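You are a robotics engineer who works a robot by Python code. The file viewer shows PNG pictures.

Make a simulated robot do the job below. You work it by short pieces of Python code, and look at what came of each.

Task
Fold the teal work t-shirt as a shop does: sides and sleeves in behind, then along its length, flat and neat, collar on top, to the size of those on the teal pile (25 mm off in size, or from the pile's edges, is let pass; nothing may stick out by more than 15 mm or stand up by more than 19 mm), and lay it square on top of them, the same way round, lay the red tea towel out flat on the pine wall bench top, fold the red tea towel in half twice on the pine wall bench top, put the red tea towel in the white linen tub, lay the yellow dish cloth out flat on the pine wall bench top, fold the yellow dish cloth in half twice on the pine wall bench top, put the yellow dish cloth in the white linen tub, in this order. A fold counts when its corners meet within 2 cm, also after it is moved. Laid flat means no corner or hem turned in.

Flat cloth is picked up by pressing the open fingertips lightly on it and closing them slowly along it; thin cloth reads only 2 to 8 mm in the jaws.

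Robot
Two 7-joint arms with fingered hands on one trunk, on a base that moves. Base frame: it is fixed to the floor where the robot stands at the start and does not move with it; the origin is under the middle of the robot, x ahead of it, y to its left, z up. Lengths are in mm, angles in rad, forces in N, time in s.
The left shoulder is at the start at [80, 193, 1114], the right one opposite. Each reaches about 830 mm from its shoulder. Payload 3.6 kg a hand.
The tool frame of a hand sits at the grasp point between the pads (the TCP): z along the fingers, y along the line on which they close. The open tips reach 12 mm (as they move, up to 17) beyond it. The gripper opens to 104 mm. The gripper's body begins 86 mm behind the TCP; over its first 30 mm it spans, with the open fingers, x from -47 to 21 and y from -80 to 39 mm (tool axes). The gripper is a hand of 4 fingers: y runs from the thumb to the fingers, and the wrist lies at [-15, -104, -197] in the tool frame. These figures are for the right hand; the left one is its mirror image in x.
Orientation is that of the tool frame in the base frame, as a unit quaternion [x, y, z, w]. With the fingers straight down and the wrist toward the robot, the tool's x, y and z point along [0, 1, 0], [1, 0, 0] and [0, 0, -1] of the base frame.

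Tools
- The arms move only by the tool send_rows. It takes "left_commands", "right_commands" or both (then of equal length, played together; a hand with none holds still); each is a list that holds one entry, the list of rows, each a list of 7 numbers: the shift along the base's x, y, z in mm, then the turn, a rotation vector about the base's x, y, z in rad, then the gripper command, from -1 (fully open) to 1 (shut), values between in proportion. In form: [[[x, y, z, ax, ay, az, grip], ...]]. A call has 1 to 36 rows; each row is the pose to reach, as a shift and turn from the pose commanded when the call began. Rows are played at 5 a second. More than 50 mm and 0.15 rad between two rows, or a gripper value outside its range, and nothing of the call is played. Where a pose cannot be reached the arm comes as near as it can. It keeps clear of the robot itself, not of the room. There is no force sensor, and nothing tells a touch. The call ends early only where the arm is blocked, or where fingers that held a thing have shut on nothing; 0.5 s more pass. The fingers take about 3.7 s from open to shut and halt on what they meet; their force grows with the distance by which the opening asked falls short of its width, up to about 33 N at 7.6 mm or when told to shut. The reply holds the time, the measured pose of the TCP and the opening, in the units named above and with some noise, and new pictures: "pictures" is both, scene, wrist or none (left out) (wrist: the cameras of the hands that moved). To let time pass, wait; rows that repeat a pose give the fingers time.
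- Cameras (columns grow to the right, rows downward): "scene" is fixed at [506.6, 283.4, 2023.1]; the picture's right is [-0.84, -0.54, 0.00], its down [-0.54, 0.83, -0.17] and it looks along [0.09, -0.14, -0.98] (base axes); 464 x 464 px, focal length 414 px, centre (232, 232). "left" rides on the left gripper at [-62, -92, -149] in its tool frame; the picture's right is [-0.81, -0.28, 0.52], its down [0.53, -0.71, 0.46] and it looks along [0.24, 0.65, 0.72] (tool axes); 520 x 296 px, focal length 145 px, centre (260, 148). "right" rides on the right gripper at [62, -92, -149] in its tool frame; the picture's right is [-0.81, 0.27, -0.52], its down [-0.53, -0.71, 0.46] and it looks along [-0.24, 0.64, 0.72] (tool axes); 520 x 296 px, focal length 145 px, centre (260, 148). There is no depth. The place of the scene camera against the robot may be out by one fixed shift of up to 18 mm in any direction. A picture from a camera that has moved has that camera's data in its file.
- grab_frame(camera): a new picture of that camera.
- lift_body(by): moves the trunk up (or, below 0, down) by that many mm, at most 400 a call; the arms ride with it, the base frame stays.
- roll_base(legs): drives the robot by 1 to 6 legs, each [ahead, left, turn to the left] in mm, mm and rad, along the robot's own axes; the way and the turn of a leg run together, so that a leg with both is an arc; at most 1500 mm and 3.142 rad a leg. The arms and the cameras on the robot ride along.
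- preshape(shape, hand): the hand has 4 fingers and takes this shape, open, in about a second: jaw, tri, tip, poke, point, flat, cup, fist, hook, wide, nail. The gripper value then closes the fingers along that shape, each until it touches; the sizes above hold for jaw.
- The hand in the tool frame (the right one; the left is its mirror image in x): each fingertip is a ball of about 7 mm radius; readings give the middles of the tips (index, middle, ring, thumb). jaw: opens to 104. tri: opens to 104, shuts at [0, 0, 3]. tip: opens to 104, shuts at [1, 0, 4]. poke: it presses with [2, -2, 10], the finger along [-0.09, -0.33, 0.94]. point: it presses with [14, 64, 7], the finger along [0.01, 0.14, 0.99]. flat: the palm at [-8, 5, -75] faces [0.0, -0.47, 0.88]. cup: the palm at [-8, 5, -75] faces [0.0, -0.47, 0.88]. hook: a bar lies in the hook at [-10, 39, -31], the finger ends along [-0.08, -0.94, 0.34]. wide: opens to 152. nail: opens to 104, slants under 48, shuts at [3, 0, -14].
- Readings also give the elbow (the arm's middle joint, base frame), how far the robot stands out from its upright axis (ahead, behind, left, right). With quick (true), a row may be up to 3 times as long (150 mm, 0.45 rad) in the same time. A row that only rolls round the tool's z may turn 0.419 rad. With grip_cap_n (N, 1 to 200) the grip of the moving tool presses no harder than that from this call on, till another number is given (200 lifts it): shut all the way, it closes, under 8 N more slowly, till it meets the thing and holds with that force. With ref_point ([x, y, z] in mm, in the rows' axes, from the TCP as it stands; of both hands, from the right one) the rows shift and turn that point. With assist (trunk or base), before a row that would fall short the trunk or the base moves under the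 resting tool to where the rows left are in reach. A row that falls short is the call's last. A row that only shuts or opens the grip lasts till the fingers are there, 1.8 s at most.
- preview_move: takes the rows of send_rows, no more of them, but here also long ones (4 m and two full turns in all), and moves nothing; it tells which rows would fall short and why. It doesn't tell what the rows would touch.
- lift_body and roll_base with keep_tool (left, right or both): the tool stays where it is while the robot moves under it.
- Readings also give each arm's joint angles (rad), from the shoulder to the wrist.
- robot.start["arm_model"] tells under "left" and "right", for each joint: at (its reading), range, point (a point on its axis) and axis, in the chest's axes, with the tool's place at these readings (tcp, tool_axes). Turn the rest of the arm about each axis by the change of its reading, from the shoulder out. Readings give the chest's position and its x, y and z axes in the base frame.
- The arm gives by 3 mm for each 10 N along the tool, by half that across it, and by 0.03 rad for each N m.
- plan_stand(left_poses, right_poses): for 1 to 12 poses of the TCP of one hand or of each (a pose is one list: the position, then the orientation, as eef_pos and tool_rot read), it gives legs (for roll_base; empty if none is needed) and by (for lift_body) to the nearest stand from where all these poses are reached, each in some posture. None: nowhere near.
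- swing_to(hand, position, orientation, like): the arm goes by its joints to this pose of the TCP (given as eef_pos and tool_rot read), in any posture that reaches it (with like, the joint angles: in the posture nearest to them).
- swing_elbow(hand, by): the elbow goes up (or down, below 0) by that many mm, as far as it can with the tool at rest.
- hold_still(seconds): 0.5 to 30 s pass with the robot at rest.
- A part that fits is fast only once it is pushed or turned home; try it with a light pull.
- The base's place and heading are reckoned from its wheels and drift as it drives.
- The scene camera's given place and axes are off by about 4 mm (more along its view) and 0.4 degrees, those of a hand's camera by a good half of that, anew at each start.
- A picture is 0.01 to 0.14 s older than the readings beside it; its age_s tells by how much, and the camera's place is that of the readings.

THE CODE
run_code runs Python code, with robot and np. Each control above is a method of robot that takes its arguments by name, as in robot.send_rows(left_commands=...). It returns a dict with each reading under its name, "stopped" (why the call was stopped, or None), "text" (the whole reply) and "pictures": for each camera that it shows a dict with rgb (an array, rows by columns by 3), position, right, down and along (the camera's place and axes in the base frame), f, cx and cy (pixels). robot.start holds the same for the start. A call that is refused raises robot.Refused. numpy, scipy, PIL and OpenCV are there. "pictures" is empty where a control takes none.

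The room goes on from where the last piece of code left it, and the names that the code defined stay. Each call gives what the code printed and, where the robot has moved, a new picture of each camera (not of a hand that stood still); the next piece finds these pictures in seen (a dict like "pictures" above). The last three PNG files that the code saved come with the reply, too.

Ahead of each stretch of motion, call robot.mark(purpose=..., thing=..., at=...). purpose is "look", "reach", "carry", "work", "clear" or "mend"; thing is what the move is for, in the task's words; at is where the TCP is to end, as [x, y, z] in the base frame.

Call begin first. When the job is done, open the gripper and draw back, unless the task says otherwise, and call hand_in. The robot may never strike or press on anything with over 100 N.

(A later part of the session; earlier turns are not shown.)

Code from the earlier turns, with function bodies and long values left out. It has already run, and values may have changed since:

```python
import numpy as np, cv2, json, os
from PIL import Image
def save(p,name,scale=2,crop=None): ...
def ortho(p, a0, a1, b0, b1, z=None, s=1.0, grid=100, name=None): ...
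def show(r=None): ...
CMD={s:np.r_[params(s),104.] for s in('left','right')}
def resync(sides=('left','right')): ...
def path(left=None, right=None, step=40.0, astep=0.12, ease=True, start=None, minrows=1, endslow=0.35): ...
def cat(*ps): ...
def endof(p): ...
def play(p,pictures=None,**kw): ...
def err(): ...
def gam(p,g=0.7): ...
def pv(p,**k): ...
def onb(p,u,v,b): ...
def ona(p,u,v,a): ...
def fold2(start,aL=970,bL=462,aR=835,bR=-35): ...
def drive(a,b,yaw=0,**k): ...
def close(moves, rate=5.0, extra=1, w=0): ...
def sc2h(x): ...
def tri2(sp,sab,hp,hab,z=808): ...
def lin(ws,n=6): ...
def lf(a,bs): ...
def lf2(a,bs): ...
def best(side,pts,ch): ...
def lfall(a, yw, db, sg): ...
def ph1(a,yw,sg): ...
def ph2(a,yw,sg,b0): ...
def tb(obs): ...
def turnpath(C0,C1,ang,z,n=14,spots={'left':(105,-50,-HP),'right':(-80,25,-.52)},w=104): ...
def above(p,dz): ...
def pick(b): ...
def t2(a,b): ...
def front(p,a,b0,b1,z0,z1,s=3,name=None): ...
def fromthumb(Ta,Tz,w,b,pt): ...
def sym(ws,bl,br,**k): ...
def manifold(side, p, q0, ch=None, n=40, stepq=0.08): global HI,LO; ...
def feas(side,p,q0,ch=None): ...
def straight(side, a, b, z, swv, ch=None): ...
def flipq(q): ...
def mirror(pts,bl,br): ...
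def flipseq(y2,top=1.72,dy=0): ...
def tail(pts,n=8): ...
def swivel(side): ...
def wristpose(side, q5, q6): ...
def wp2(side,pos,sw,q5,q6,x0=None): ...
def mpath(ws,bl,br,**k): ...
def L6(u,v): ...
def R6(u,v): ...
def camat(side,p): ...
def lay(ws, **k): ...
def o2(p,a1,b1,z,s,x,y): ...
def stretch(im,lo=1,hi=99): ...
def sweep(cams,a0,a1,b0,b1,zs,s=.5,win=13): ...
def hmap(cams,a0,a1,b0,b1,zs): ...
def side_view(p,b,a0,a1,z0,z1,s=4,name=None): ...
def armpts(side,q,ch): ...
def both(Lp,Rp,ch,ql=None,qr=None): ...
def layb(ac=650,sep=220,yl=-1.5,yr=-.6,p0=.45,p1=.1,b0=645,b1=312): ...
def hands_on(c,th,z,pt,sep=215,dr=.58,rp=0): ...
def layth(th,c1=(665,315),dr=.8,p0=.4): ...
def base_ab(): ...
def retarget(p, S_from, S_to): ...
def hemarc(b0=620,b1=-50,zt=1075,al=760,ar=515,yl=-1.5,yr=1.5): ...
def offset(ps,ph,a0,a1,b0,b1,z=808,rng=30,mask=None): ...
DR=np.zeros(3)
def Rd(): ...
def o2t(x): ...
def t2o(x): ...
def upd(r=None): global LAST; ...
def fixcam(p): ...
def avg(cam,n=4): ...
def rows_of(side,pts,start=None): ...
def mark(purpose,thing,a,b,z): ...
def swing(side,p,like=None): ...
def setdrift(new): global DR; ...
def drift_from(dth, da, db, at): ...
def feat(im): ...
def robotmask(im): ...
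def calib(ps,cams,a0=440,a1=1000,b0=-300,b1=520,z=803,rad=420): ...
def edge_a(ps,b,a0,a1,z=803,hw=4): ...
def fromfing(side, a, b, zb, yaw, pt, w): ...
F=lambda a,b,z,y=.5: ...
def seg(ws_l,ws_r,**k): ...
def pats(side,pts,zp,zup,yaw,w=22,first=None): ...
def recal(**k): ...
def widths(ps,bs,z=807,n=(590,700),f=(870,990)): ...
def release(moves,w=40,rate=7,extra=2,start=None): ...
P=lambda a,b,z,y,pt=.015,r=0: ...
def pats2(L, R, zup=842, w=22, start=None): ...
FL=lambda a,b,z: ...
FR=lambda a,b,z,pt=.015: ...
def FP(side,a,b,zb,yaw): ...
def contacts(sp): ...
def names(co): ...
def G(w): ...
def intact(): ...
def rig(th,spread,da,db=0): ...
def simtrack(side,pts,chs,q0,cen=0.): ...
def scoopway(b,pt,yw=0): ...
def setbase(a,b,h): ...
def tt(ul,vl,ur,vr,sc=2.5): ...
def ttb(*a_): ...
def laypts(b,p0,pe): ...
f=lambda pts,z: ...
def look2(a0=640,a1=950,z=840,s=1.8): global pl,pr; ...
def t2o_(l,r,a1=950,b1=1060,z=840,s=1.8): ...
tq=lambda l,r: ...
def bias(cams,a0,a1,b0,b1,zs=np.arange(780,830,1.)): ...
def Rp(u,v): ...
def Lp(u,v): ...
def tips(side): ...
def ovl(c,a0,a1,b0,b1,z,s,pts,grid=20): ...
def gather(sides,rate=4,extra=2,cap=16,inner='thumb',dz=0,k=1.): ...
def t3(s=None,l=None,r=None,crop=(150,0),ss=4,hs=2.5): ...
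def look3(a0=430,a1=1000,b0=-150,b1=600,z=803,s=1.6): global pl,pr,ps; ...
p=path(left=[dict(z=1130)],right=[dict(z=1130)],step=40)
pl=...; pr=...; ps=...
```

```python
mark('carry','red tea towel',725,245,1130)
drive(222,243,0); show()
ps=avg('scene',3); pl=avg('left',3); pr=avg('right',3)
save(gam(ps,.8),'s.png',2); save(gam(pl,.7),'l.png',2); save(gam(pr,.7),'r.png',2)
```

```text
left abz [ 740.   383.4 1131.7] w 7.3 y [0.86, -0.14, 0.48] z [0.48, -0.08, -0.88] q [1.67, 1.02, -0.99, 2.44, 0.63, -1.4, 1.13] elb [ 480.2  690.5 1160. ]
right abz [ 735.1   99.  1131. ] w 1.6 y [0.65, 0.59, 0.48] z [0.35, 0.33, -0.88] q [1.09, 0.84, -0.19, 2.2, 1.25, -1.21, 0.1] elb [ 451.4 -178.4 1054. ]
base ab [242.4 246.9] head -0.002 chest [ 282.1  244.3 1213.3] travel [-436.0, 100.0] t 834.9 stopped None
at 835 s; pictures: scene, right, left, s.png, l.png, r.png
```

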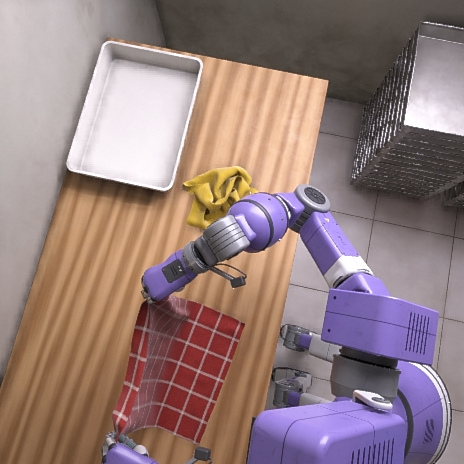

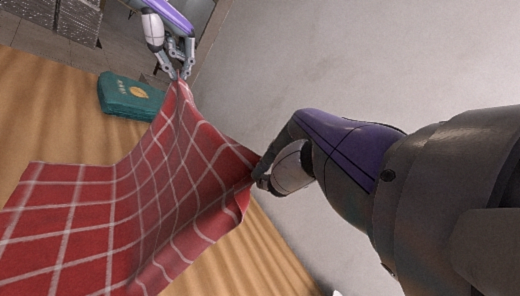

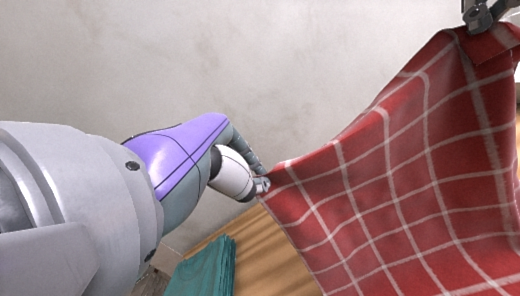

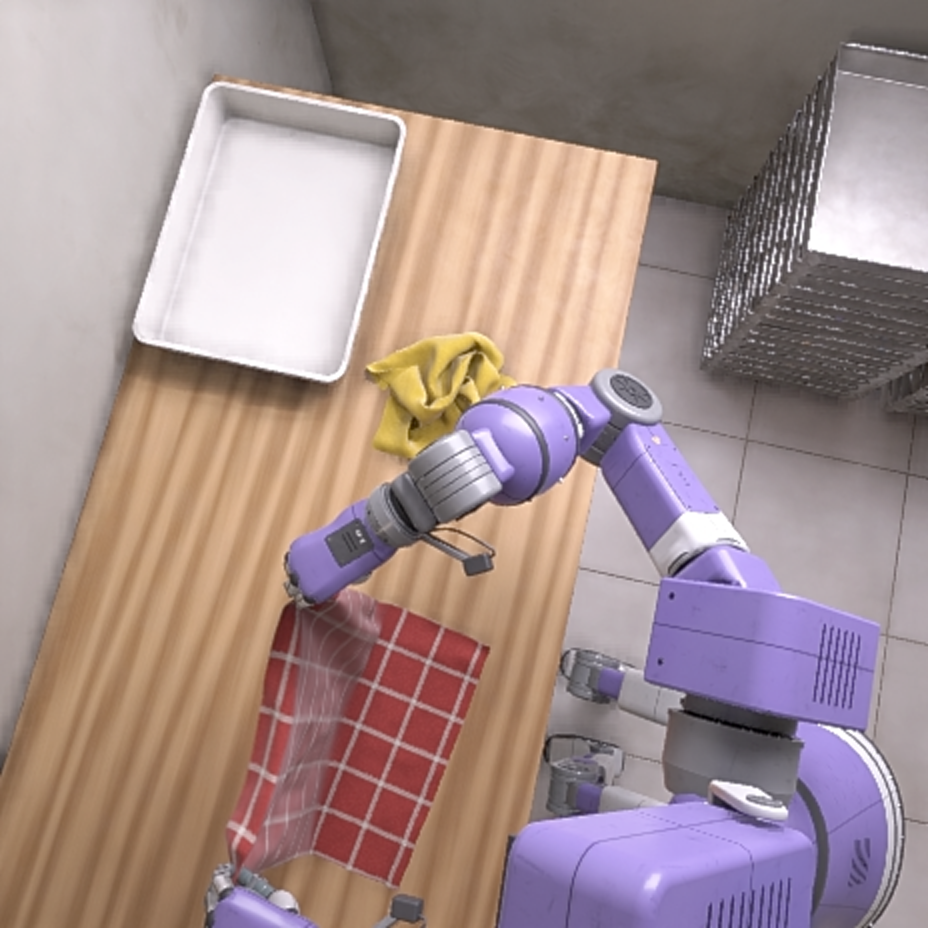

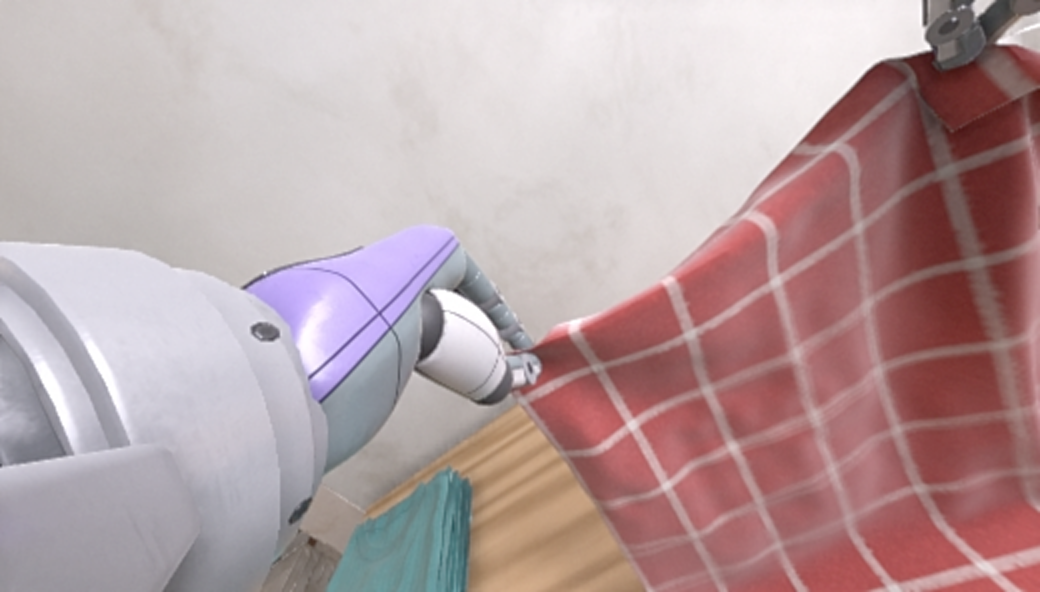

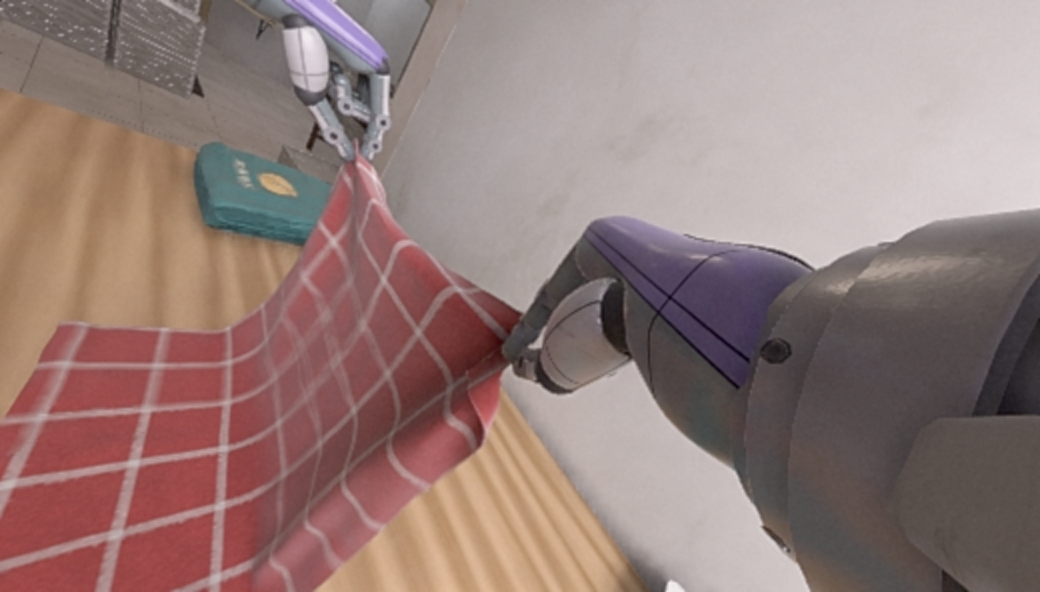

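```python
ps=avg('scene',6)
ortho(gam(ps,.8),430,1100,-50,520,z=803,s=1.6,grid=50,name='o.png')
ortho(gam(pr,.8),430,1100,-50,520,z=803,s=1.6,grid=50,name='or.png')
ortho(gam(pl,.8),430,1100,-50,520,z=803,s=1.6,grid=50,name='ol.png')
```

```text
at 837 s; pictures: o.png, or.png, ol.png
```

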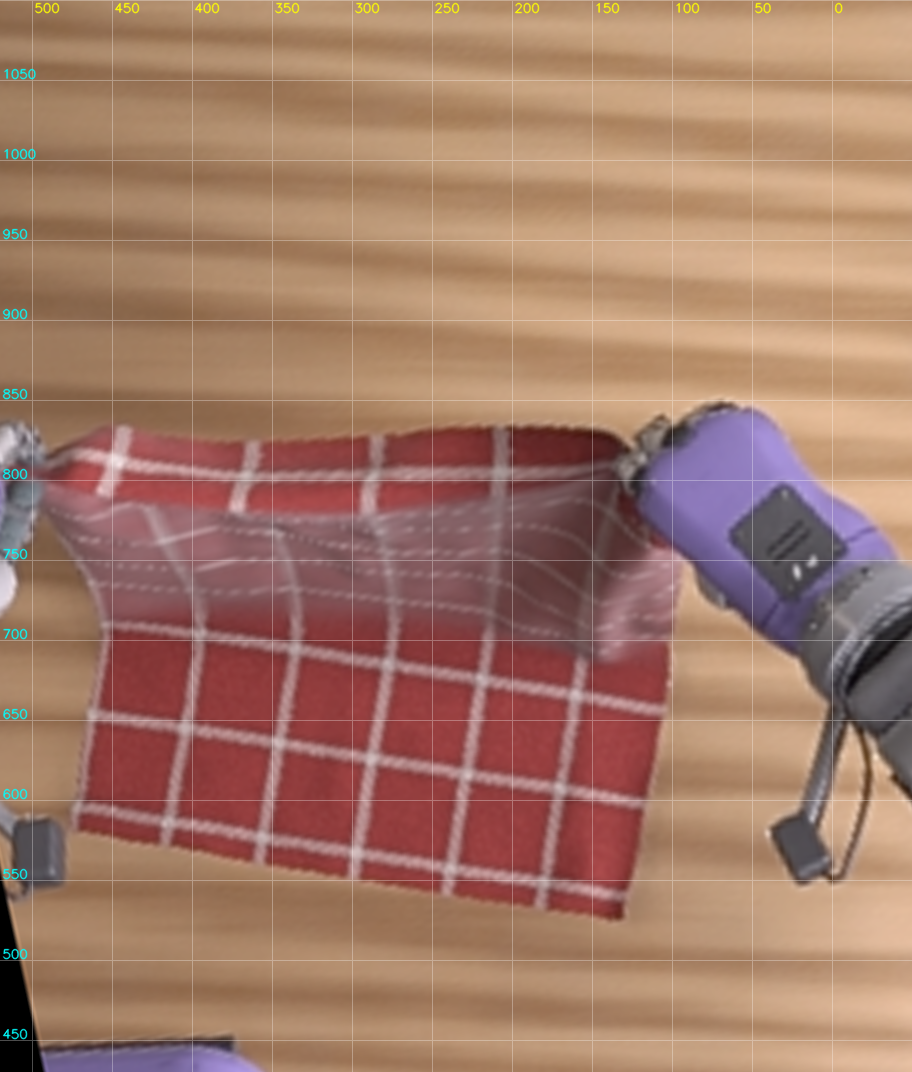

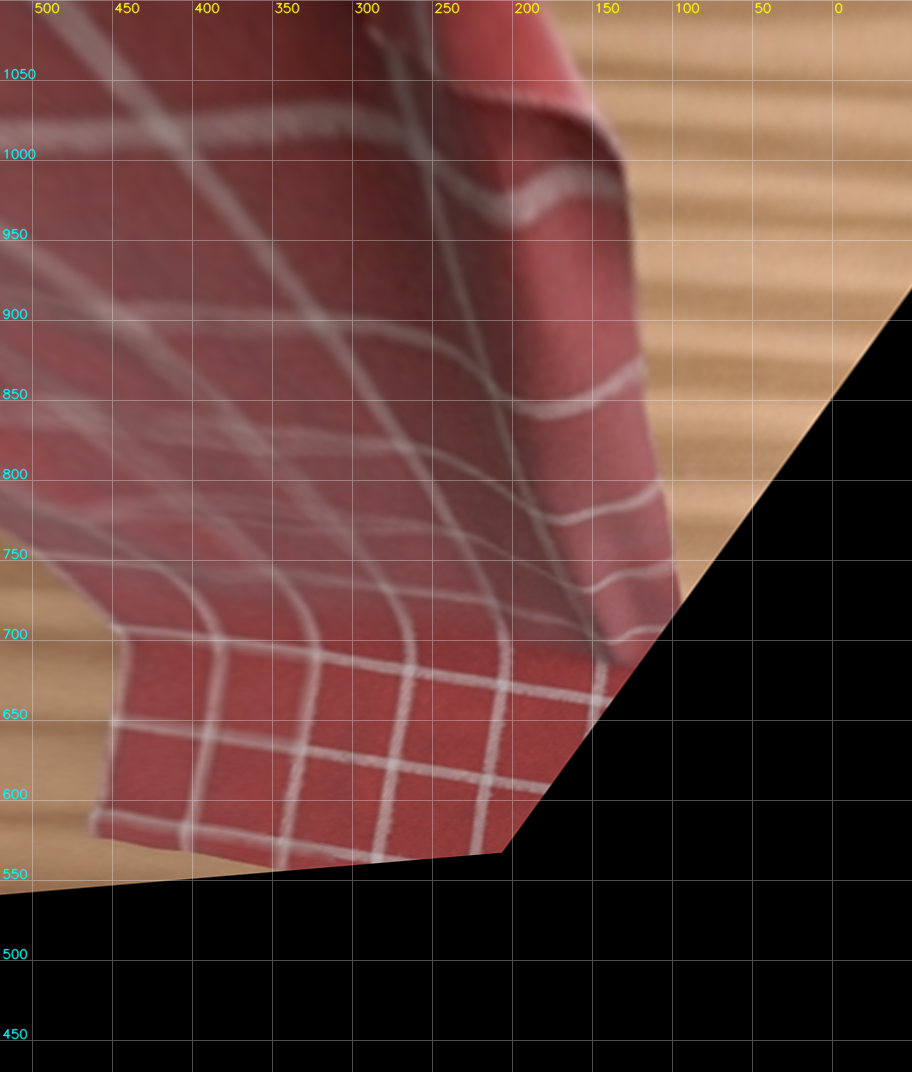

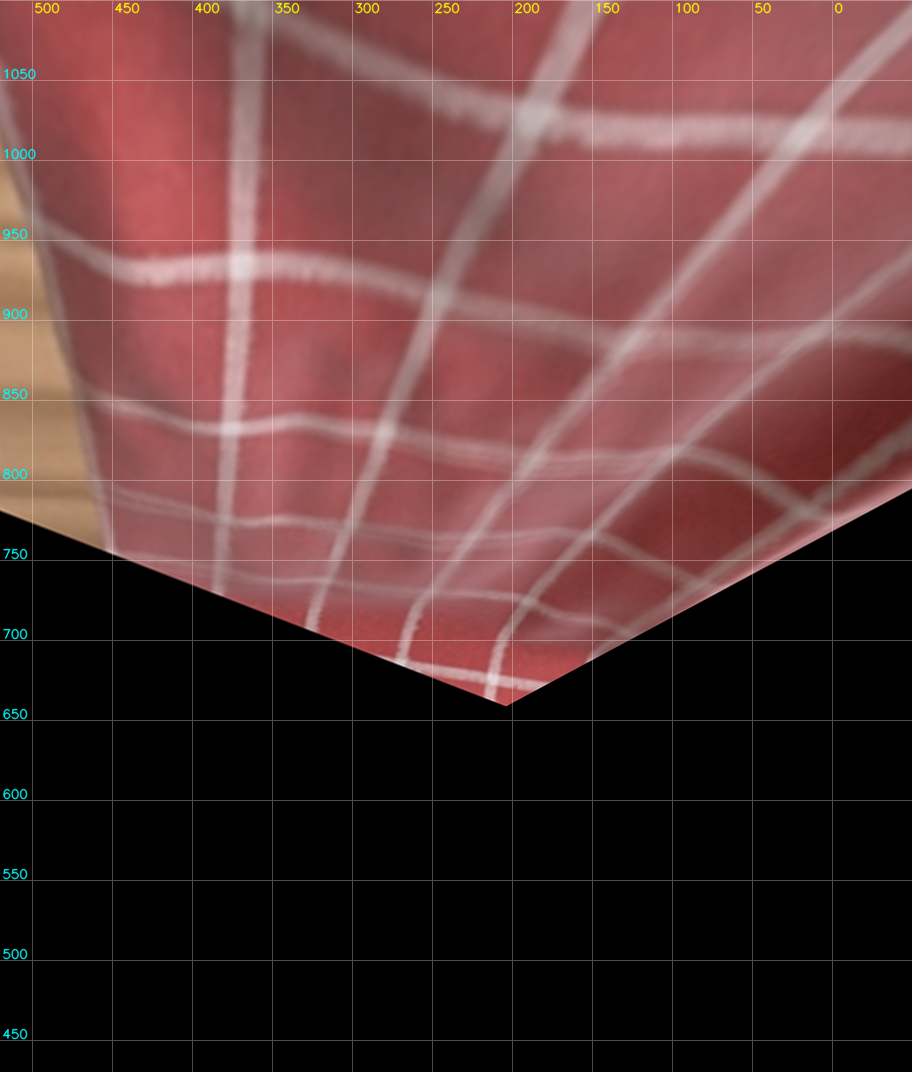

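```python
d_=calib(ps,[pr],a0=540,a1=695,b0=120,b1=500,z=804,rad=600)
print(d_,DR)
setdrift(d_); resync(); show()
pr=avg('right',3); ortho(gam(pr,.8),500,760,80,520,z=803,s=1.6,grid=50,name='or.png')
p=path(left=[dict(a=872,b=393,z=1000,pitch=.55),dict(a=978,b=390,z=882,pitch=.62)],right=[dict(a=868,b=107,z=1000,pitch=.55),dict(a=973,b=103,z=882,pitch=.62)],step=30)
p2=path(left=[dict(a=1016,b=390,z=832)],right=[dict(a=1010,b=102,z=832)],start=endof(p),step=20)
print(pv(cat(p,p2)))
```

```text
drift [  0.1  13.9 -24.8] fit 0.825
[  0.   53.2 -60.6] [ -0.1 -26.1  19.1]
left abz [ 737.3  394.3 1131.7] w 7.3 y [0.84, -0.24, 0.48] z [0.46, -0.13, -0.88] q [1.67, 1.02, -0.99, 2.44, 0.63, -1.4, 1.13] elb [ 516.6  730.6 1160. ]
right abz [ 697.8  112.5 1131. ] w 1.6 y [0.72, 0.5, 0.48] z [0.39, 0.28, -0.88] q [1.09, 0.84, -0.19, 2.2, 1.25, -1.21, 0.1] elb [ 382.6 -128.4 1054. ]
base ab [226.7 319.1] head -0.124 chest [ 265.8  311.7 1213.3] travel [-436.0, 100.0] t 834.9 stopped None
20 rows: right hand would fall short: row 14, 15, 16, 17, 18, 19, 20 (row 14: the arm is stretched; short by 7.0 mm and 0.0 rad; the last pose is in reach with the trunk moved by -150.0 mm; with assist the robot looks for a place from whic
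at 837 s; pictures: scene, or.png
```

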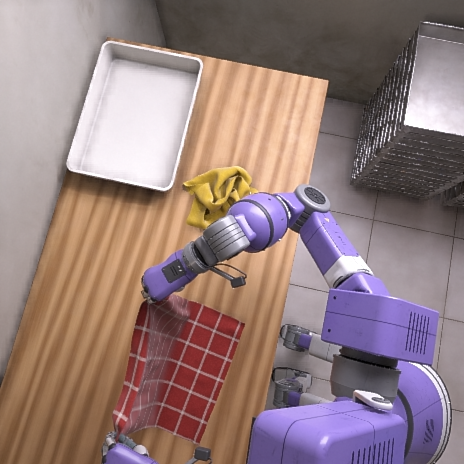

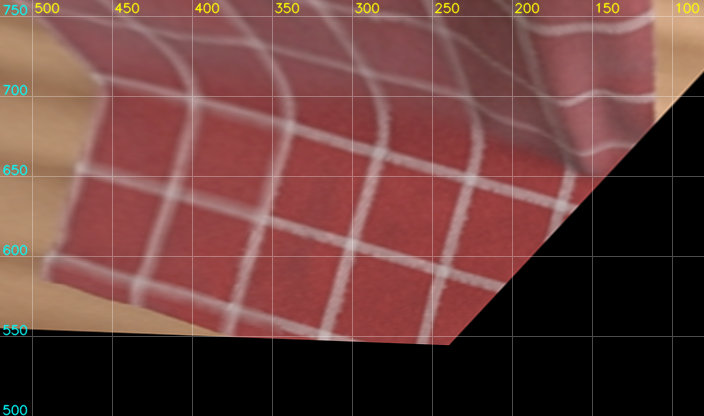

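```python
setbase(242.4,246.9,-0.002); resync(); show()
```

```text
left abz [ 740.   383.7 1131.7] w 7.3 y [0.86, -0.14, 0.48] z [0.48, -0.08, -0.88] q [1.67, 1.02, -0.99, 2.44, 0.63, -1.4, 1.13] elb [ 480.   690.6 1160. ]
right abz [ 735.2   99.2 1131. ] w 1.6 y [0.65, 0.59, 0.48] z [0.35, 0.33, -0.88] q [1.09, 0.84, -0.19, 2.2, 1.25, -1.21, 0.1] elb [ 451.6 -178.3 1054. ]
base ab [242.4 246.9] head -0.002 chest [ 282.1  244.3 1213.3] travel [-436.0, 100.0] t 834.9 stopped None
at 837 s; pictures: none, as the robot has not moved
```

```python
setdrift(drift_from(0,-3,-13,(650,300))); resync()
mark('work','red tea towel',976,246,882)
upd(robot.lift_body(by=-57)); resync()
r=upd(robot.roll_base(legs=[[52,0,0]])); resync(); print(r['stopped']); show()
p=path(left=[dict(a=872,b=393,z=1000,pitch=.55),dict(a=978,b=390,z=882,pitch=.62)],right=[dict(a=868,b=107,z=1000,pitch=.55),dict(a=973,b=103,z=882,pitch=.62)],step=30)
p2=path(left=[dict(a=1016,b=390,z=832)],right=[dict(a=1010,b=102,z=832)],start=endof(p),step=20)
s_=pv(cat(p,p2)); print(s_)
if 'every row' in s_:
    play(p); show(); look3(480,1150,-50,520)
```

```text
None
left abz [ 794.8  397.3 1074.9] w 7.3 y [0.87, -0.14, 0.48] z [0.48, -0.08, -0.88] q [1.38, 0.78, -0.52, 2.48, 0.57, -1.64, 0.85] elb [ 560.4  660.3 1014. ]
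right abz [ 790.4  113.1 1073.4] w 1.6 y [0.65, 0.59, 0.48] z [0.35, 0.33, -0.88] q [1.19, 0.97, -0.25, 2.25, 1.29, -1.1, 0.17] elb [ 504.2 -188.8 1020. ]
base ab [296.3 255.2] head 0.0 chest [ 350.6  257.2 1154.9] travel [-378.0, 158.0] t 839.5 stopped None
16 rows: every row is in reach
left abz [978.3 389.7 881.1] w 7.0 y [0.8, -0.13, 0.58] z [0.58, -0.1, -0.81] q [1.13, 0.55, -0.7, 1.67, 0.04, -0.73, 0.78] elb [546.3 595.7 932. ]
right abz [973.7 102.5 881.8] w 1.6 y [0.61, 0.55, 0.58] z [0.42, 0.39, -0.82] q [1.16, 0.55, -0.42, 1.34, 1.48, -0.72, -0.8] elb [553.5 -89.1 944. ]
base ab [296.5 255.2] head 0.0 chest [ 351.3  257.2 1155.3] travel [-378.0, 158.0] t 842.6 stopped None
at 843 s; pictures: scene, right, left, l.png, r.png, o.png
```

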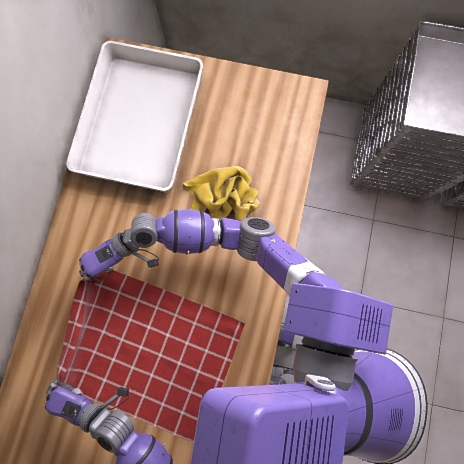

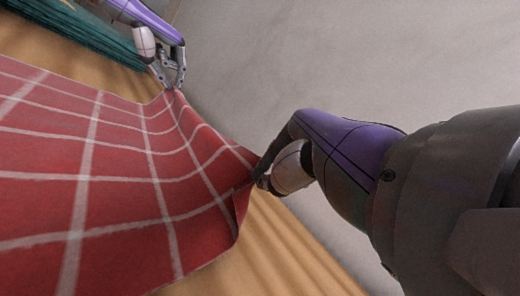

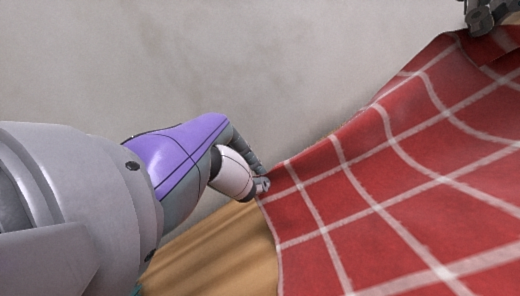

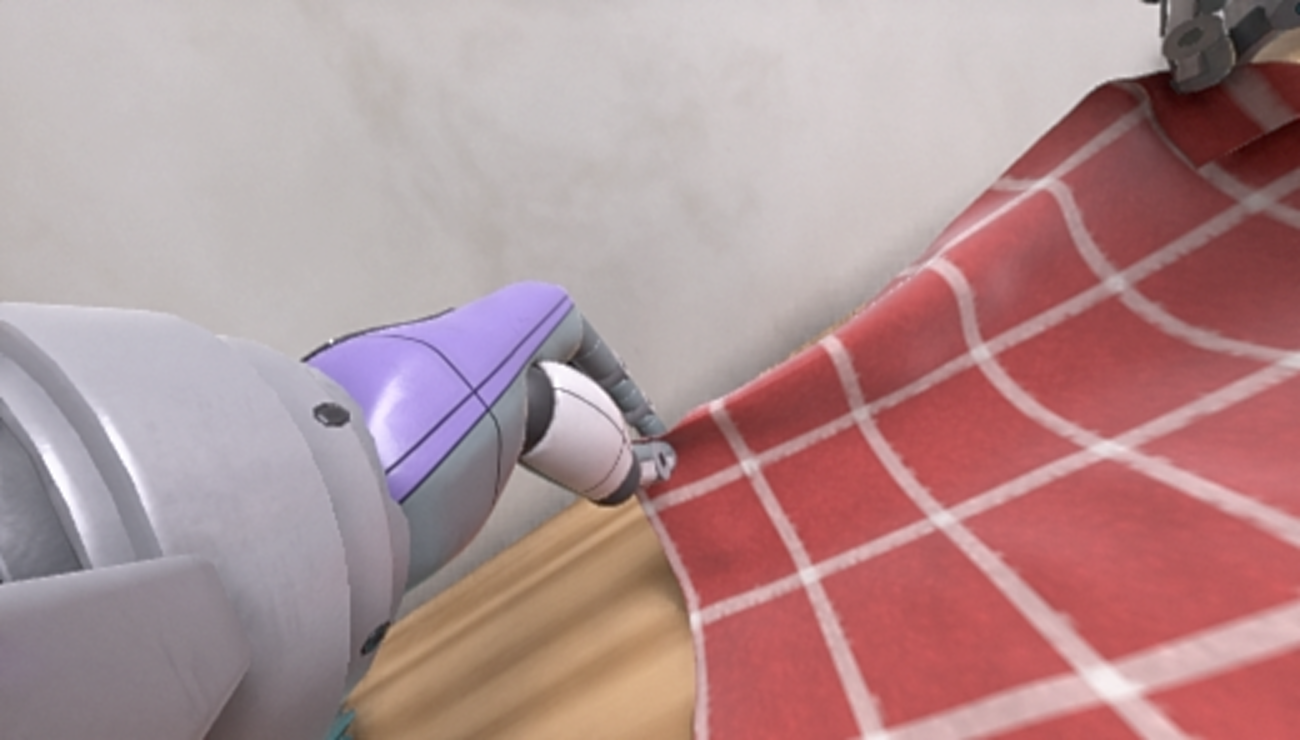

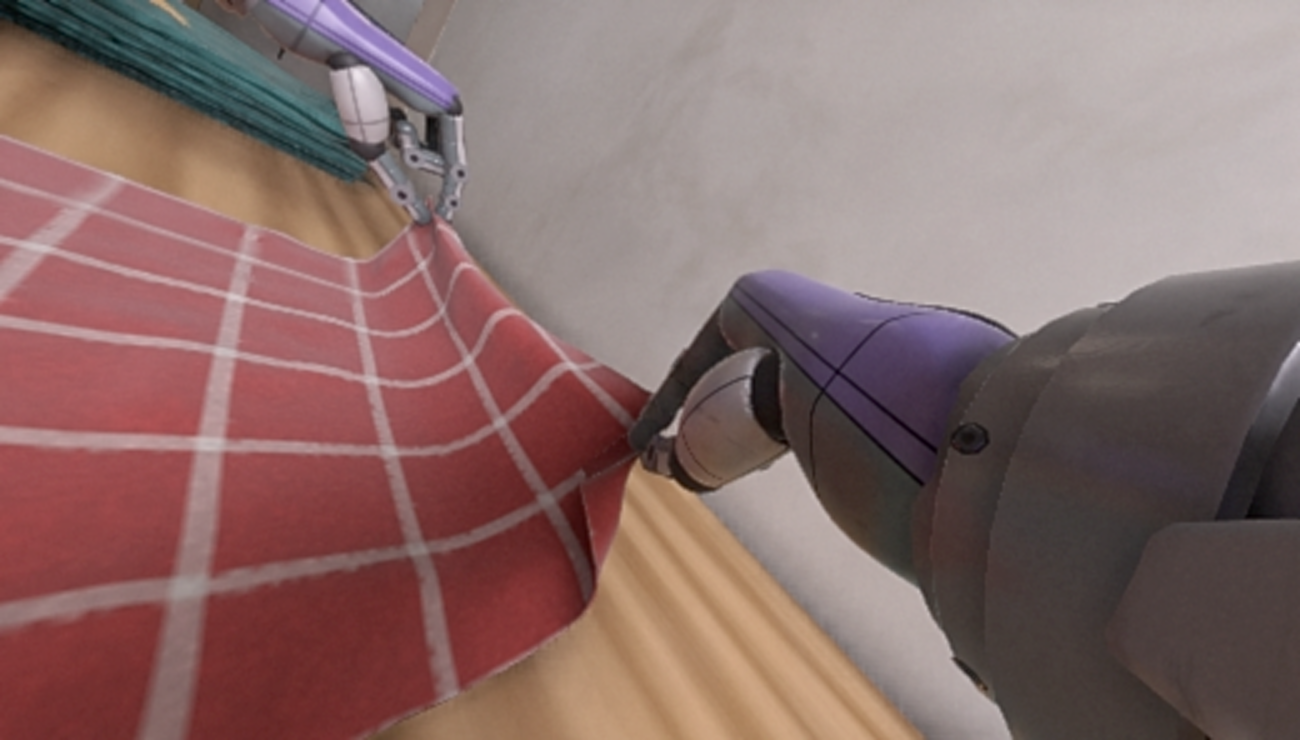

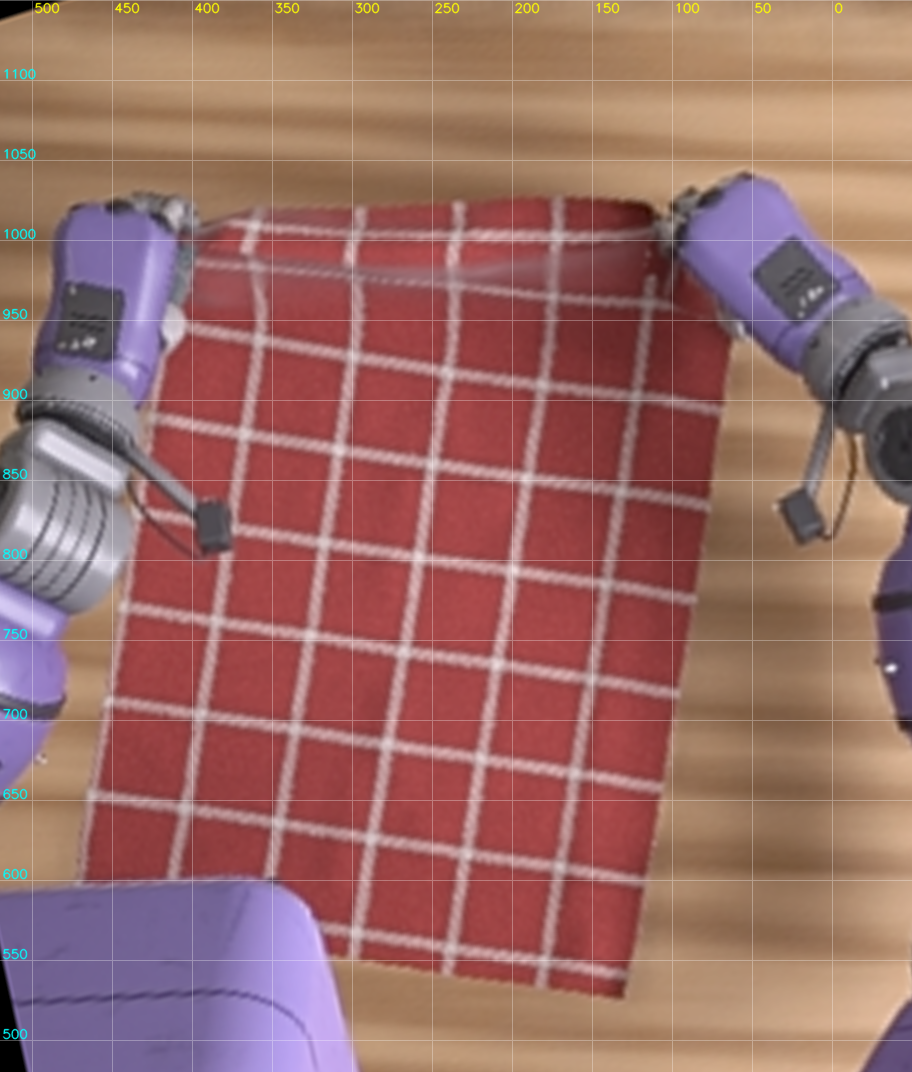

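```python
mark('work','red tea towel',1004,246,850)
p=path(left=[dict(a=1007,b=389,z=850,pitch=.55)],right=[dict(a=1001,b=100,z=850,pitch=.55)],step=20)
q=release({'left':dict(a=1016,b=390,z=860),'right':dict(a=1011,b=100,z=862)},w=44,rate=9,extra=1,start=endof(p))
u=path(left=[dict(a=1020,z=890,w=44,pitch=.45),dict(a=1015,b=385,z=925,pitch=.3,w=40)],right=[dict(a=1012,b=95,z=892,w=44,pitch=.45),dict(a=990,b=75,z=925,yaw=.3,pitch=.3,w=40)],start=endof(q),step=30)
s_=pv(cat(p,q,u)); print(s_)
if 'every row' in s_:
    play(cat(p,q)); mark('clear','red tea towel',1003,230,925); play(u); show(); look3(480,1150,-50,520)
```

```text
17 rows: every row is in reach
left abz [1015.   385.3  925.1] w 40.8 y [0.94, -0.15, 0.3] z [0.3, -0.05, -0.95] q [1.53, 0.48, -0.83, 1.4, 0.53, -1.03, 0.54] elb [ 622.2  573.5 1009. ]
right abz [990.5  75.3 925.4] w 40.3 y [0.91, 0.28, 0.29] z [0.28, 0.09, -0.96] q [1.4, 0.59, -0.63, 1.48, 0.75, -1.02, 0.21] elb [591.3 -95.  993. ]
base ab [296.5 255.1] head 0.0 chest [ 351.4  257.2 1155. ] travel [-378.0, 158.0] t 847.4 stopped None
at 847 s; pictures: scene, right, left, l.png, r.png, o.png
```

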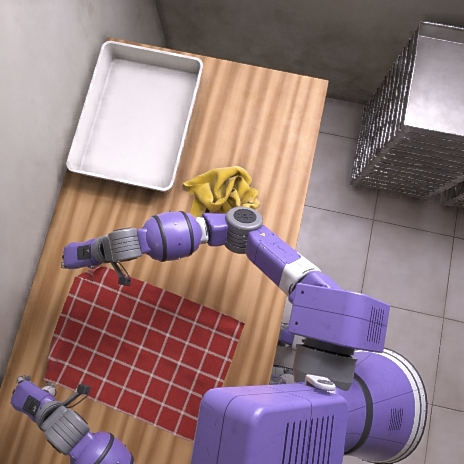

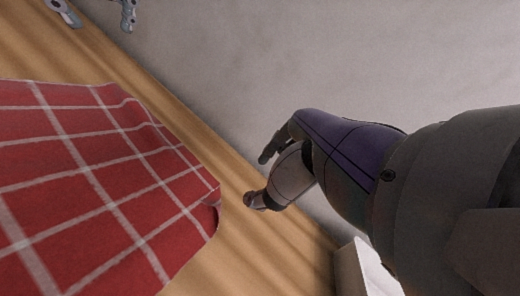

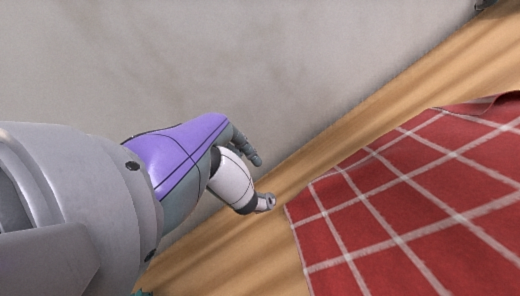

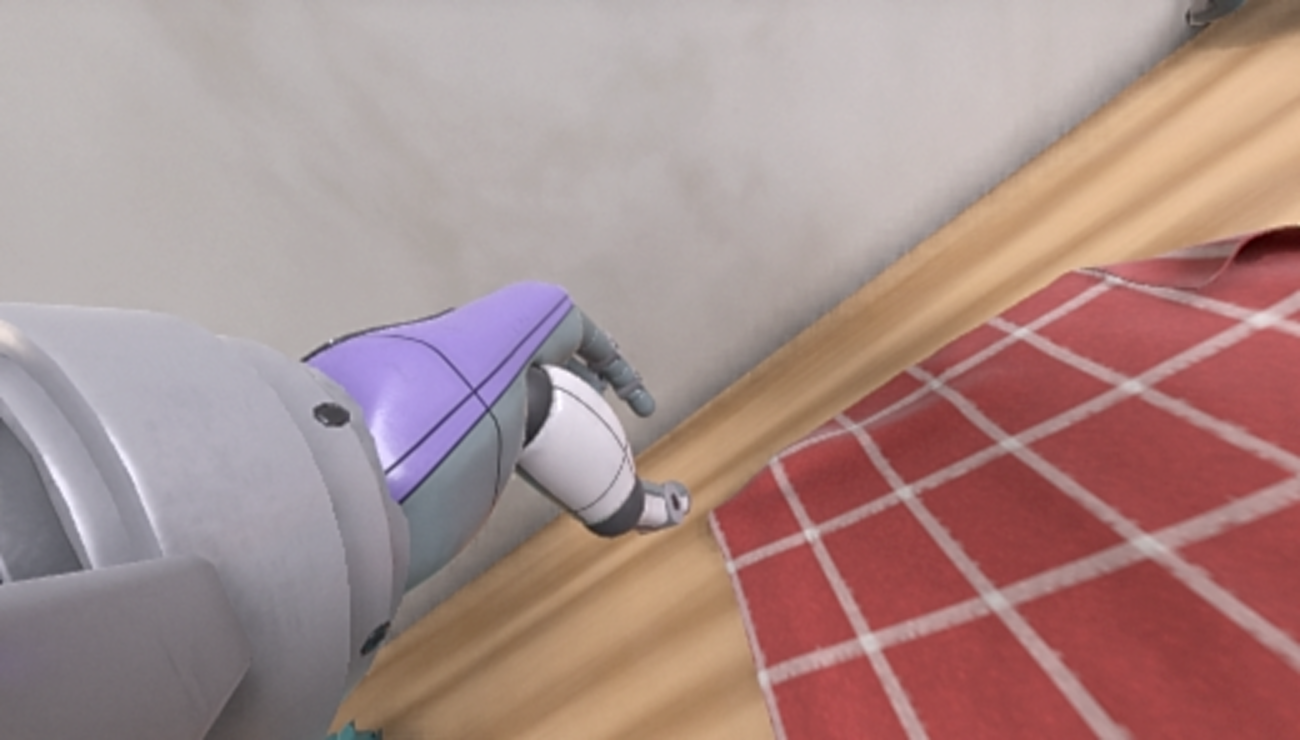

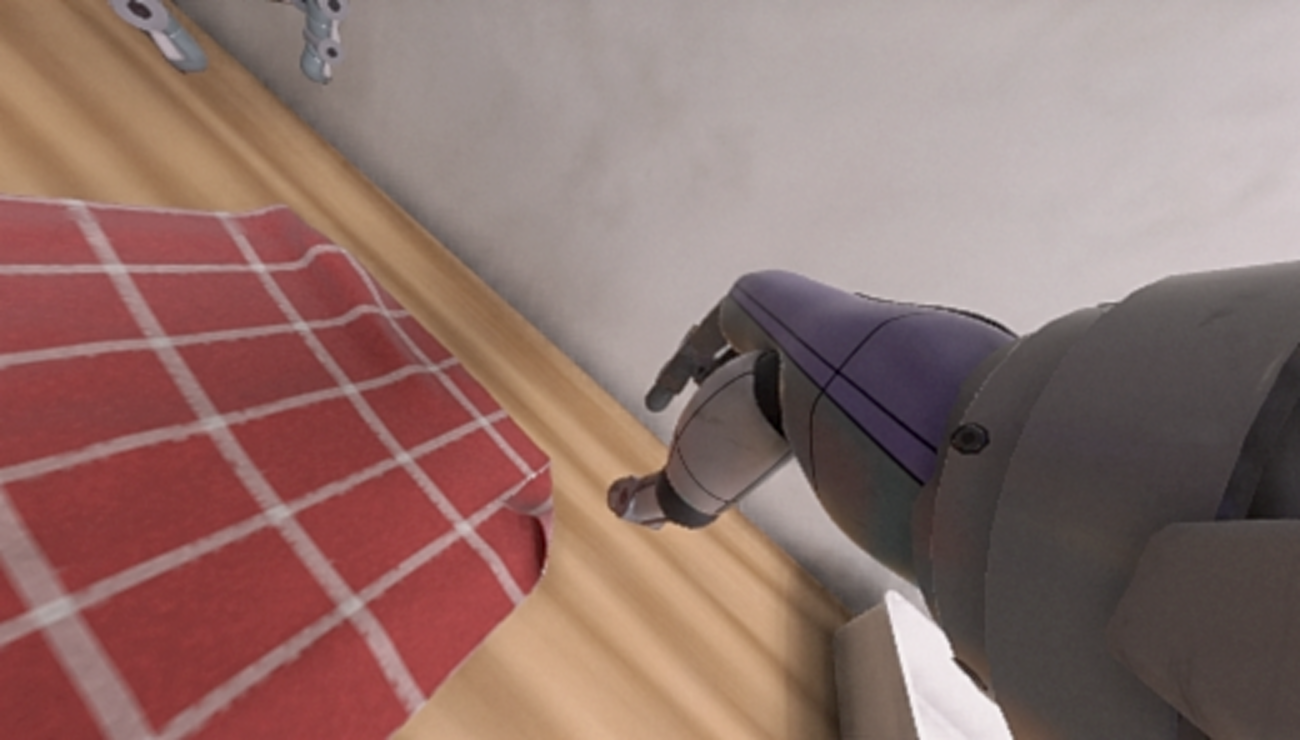

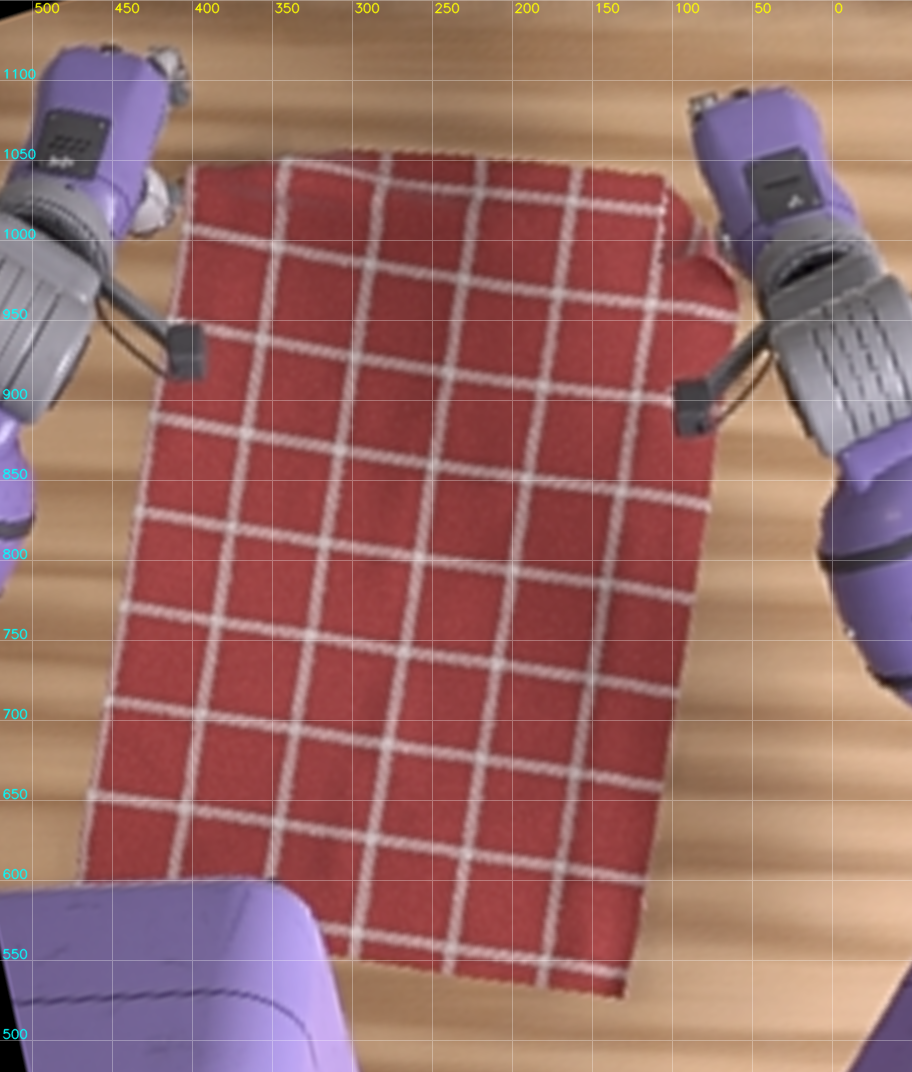

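```python
pl=avg('left',8);pr=avg('right',8);ps=avg('scene',8)
def strip(ims,name): 
    h=max(i.shape[0] for i in ims); Image.fromarray(np.hstack([np.pad(i,((0,h-i.shape[0]),(0,6),(0,0))) for i in ims])).save(name)
strip([ortho(gam(c,.7),900,1100,20,180,z=804,s=3,grid=20) for c in (ps,pr,pl)],'a.png')
strip([ortho(gam(c,.7),920,1120,280,440,z=804,s=3,grid=20) for c in (ps,pl,pr)],'b.png')
def crop(p,x0,y0,x1,y1,k=8,g=.7): return cv2.resize(np.ascontiguousarray(gam(p,g)['rgb'][y0:y1,x0:x1]),None,fx=k,fy=k,interpolation=cv2.INTER_CUBIC)
strip([crop(pr,175,170,235,255),crop(pl,425,70,520,135),crop(pr,85,70,175,150,6)],'c.png')
```

```text
at 847 s; pictures: a.png, b.png, c.png
```

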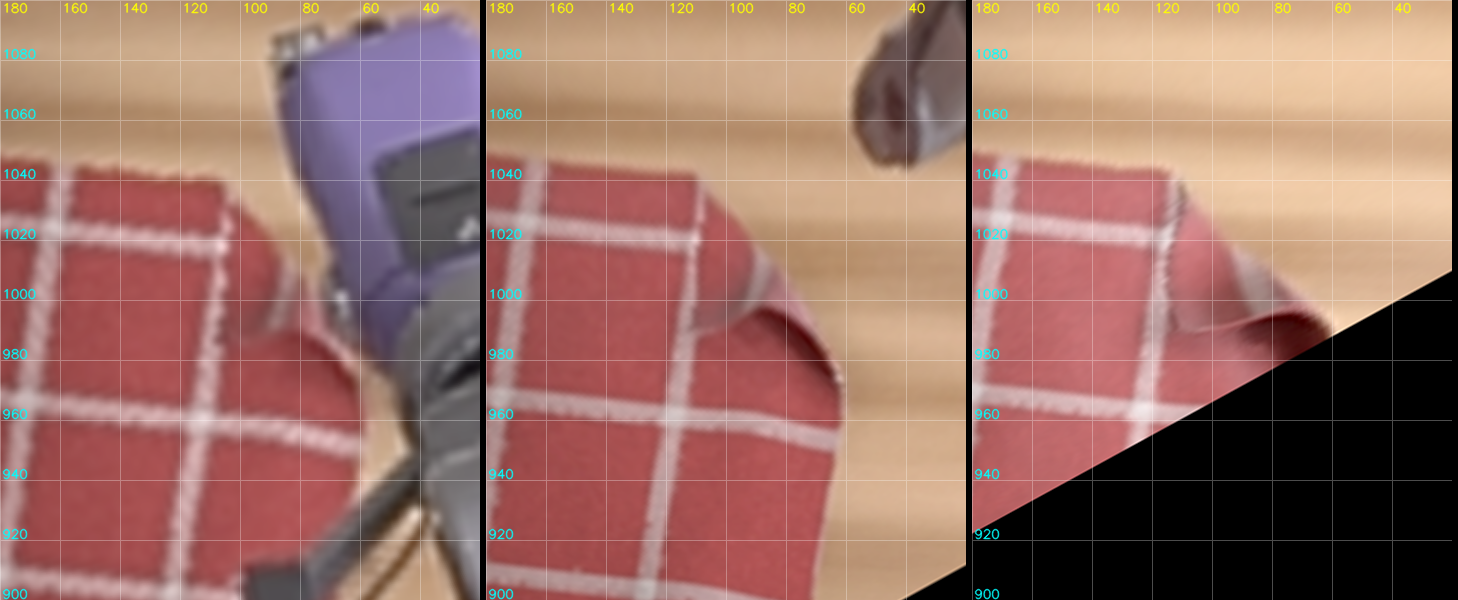

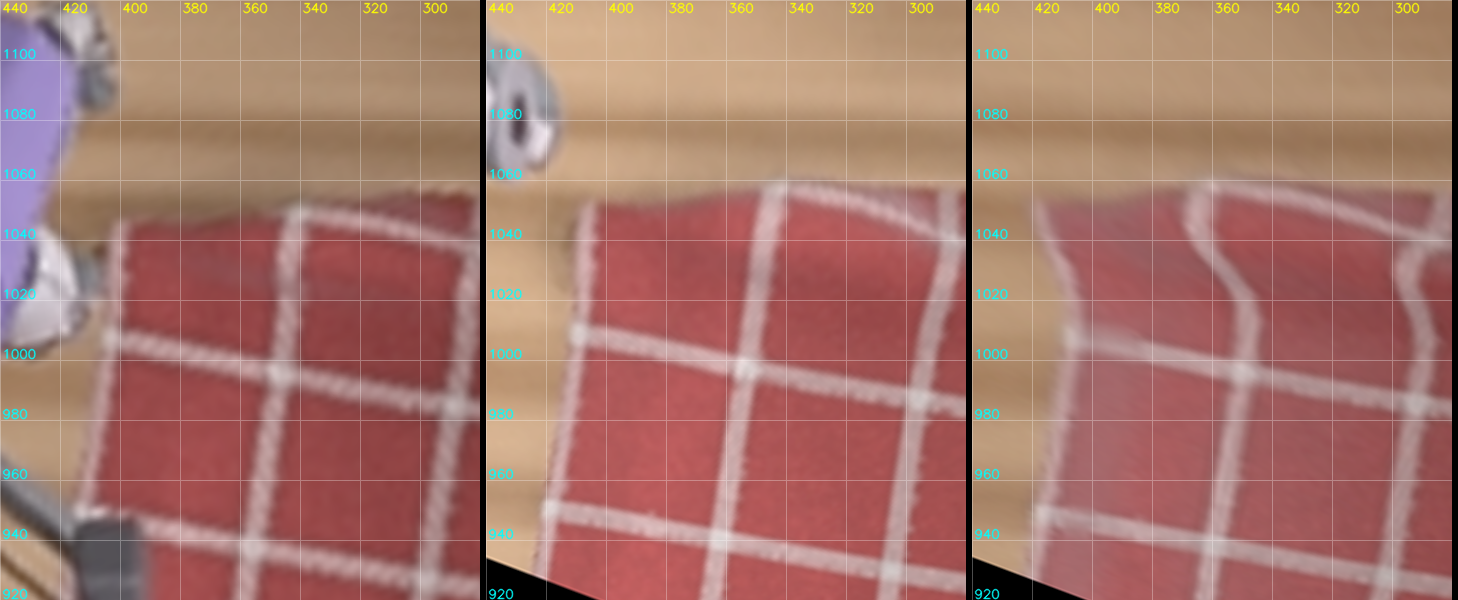

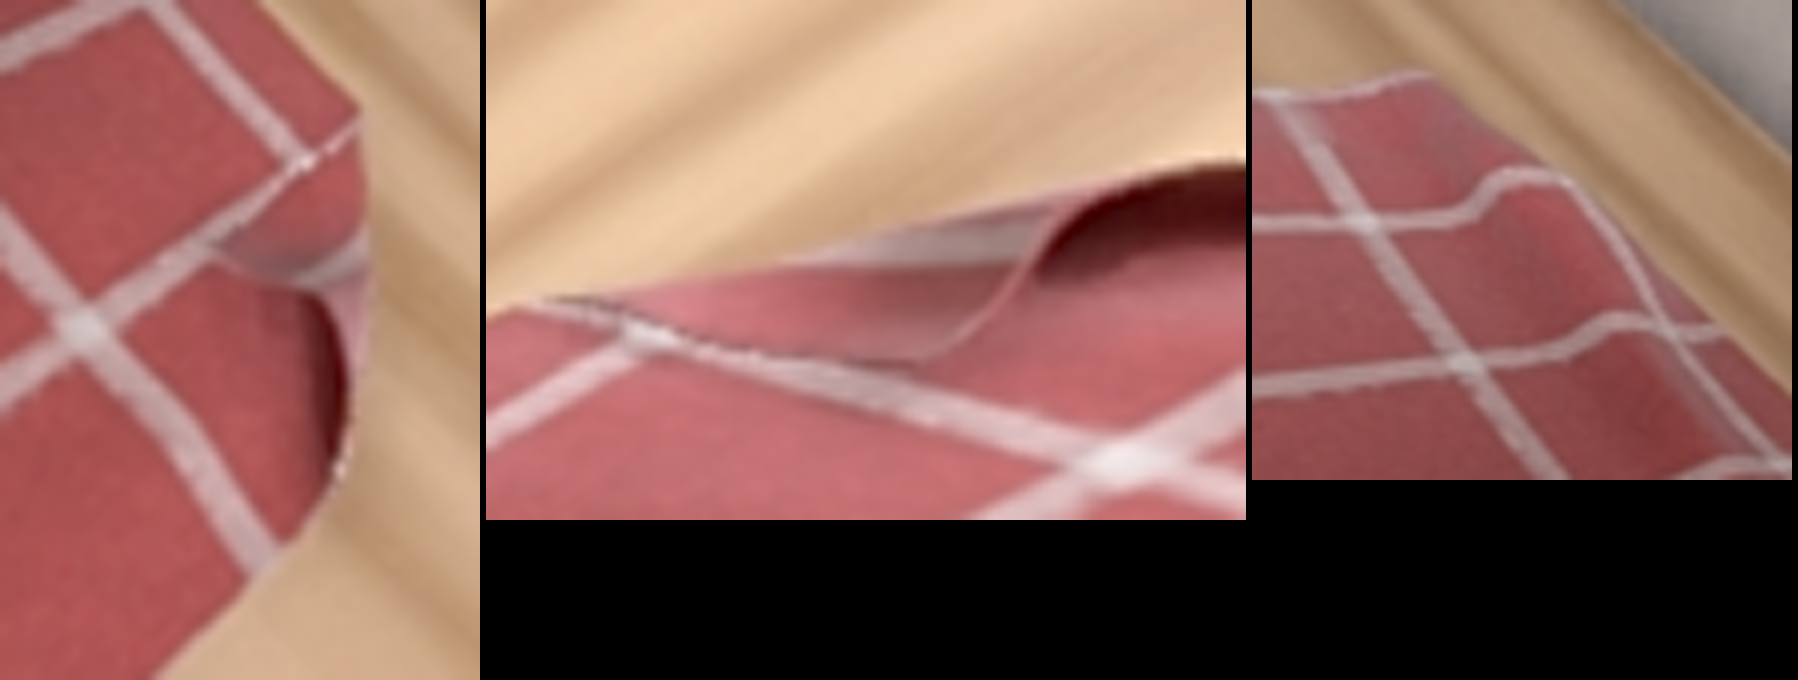

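```python
d_=calib(ps,[pl,pr],a0=750,a1=1060,b0=40,b1=460,z=803,rad=330)
print(d_,DR); err()
```

```text
drift [  0.   -0.2 -14.1] fit 0.603
[ -0.1 -21.8  -8.9] [ -0.1 -25.8   5.8]
left cmd [1015.  385.  925.] [-0.16, 0.3, -0.0] err [-0.   0.3  0.1] [-0.003, 0.007, 0.002] w 40.8 tips [[-0.5, 26.6, 3.2], [8.9, -3.7, -46.5], [25.0, -7.2, -55.8], [-0.4, -27.8, 3.0]]
right cmd [990.  75. 925.] [0.3, 0.3, 0.01] err [0.5 0.3 0.4] [0.001, -0.001, -0.0] w 40.3 tips [[-0.8, 26.2, 4.2], [-9.2, -3.8, -47.0], [-25.7, -7.3, -55.3], [0.2, -28.5, 2.6]]
at 847 s; pictures: none, as the robot has not moved
```

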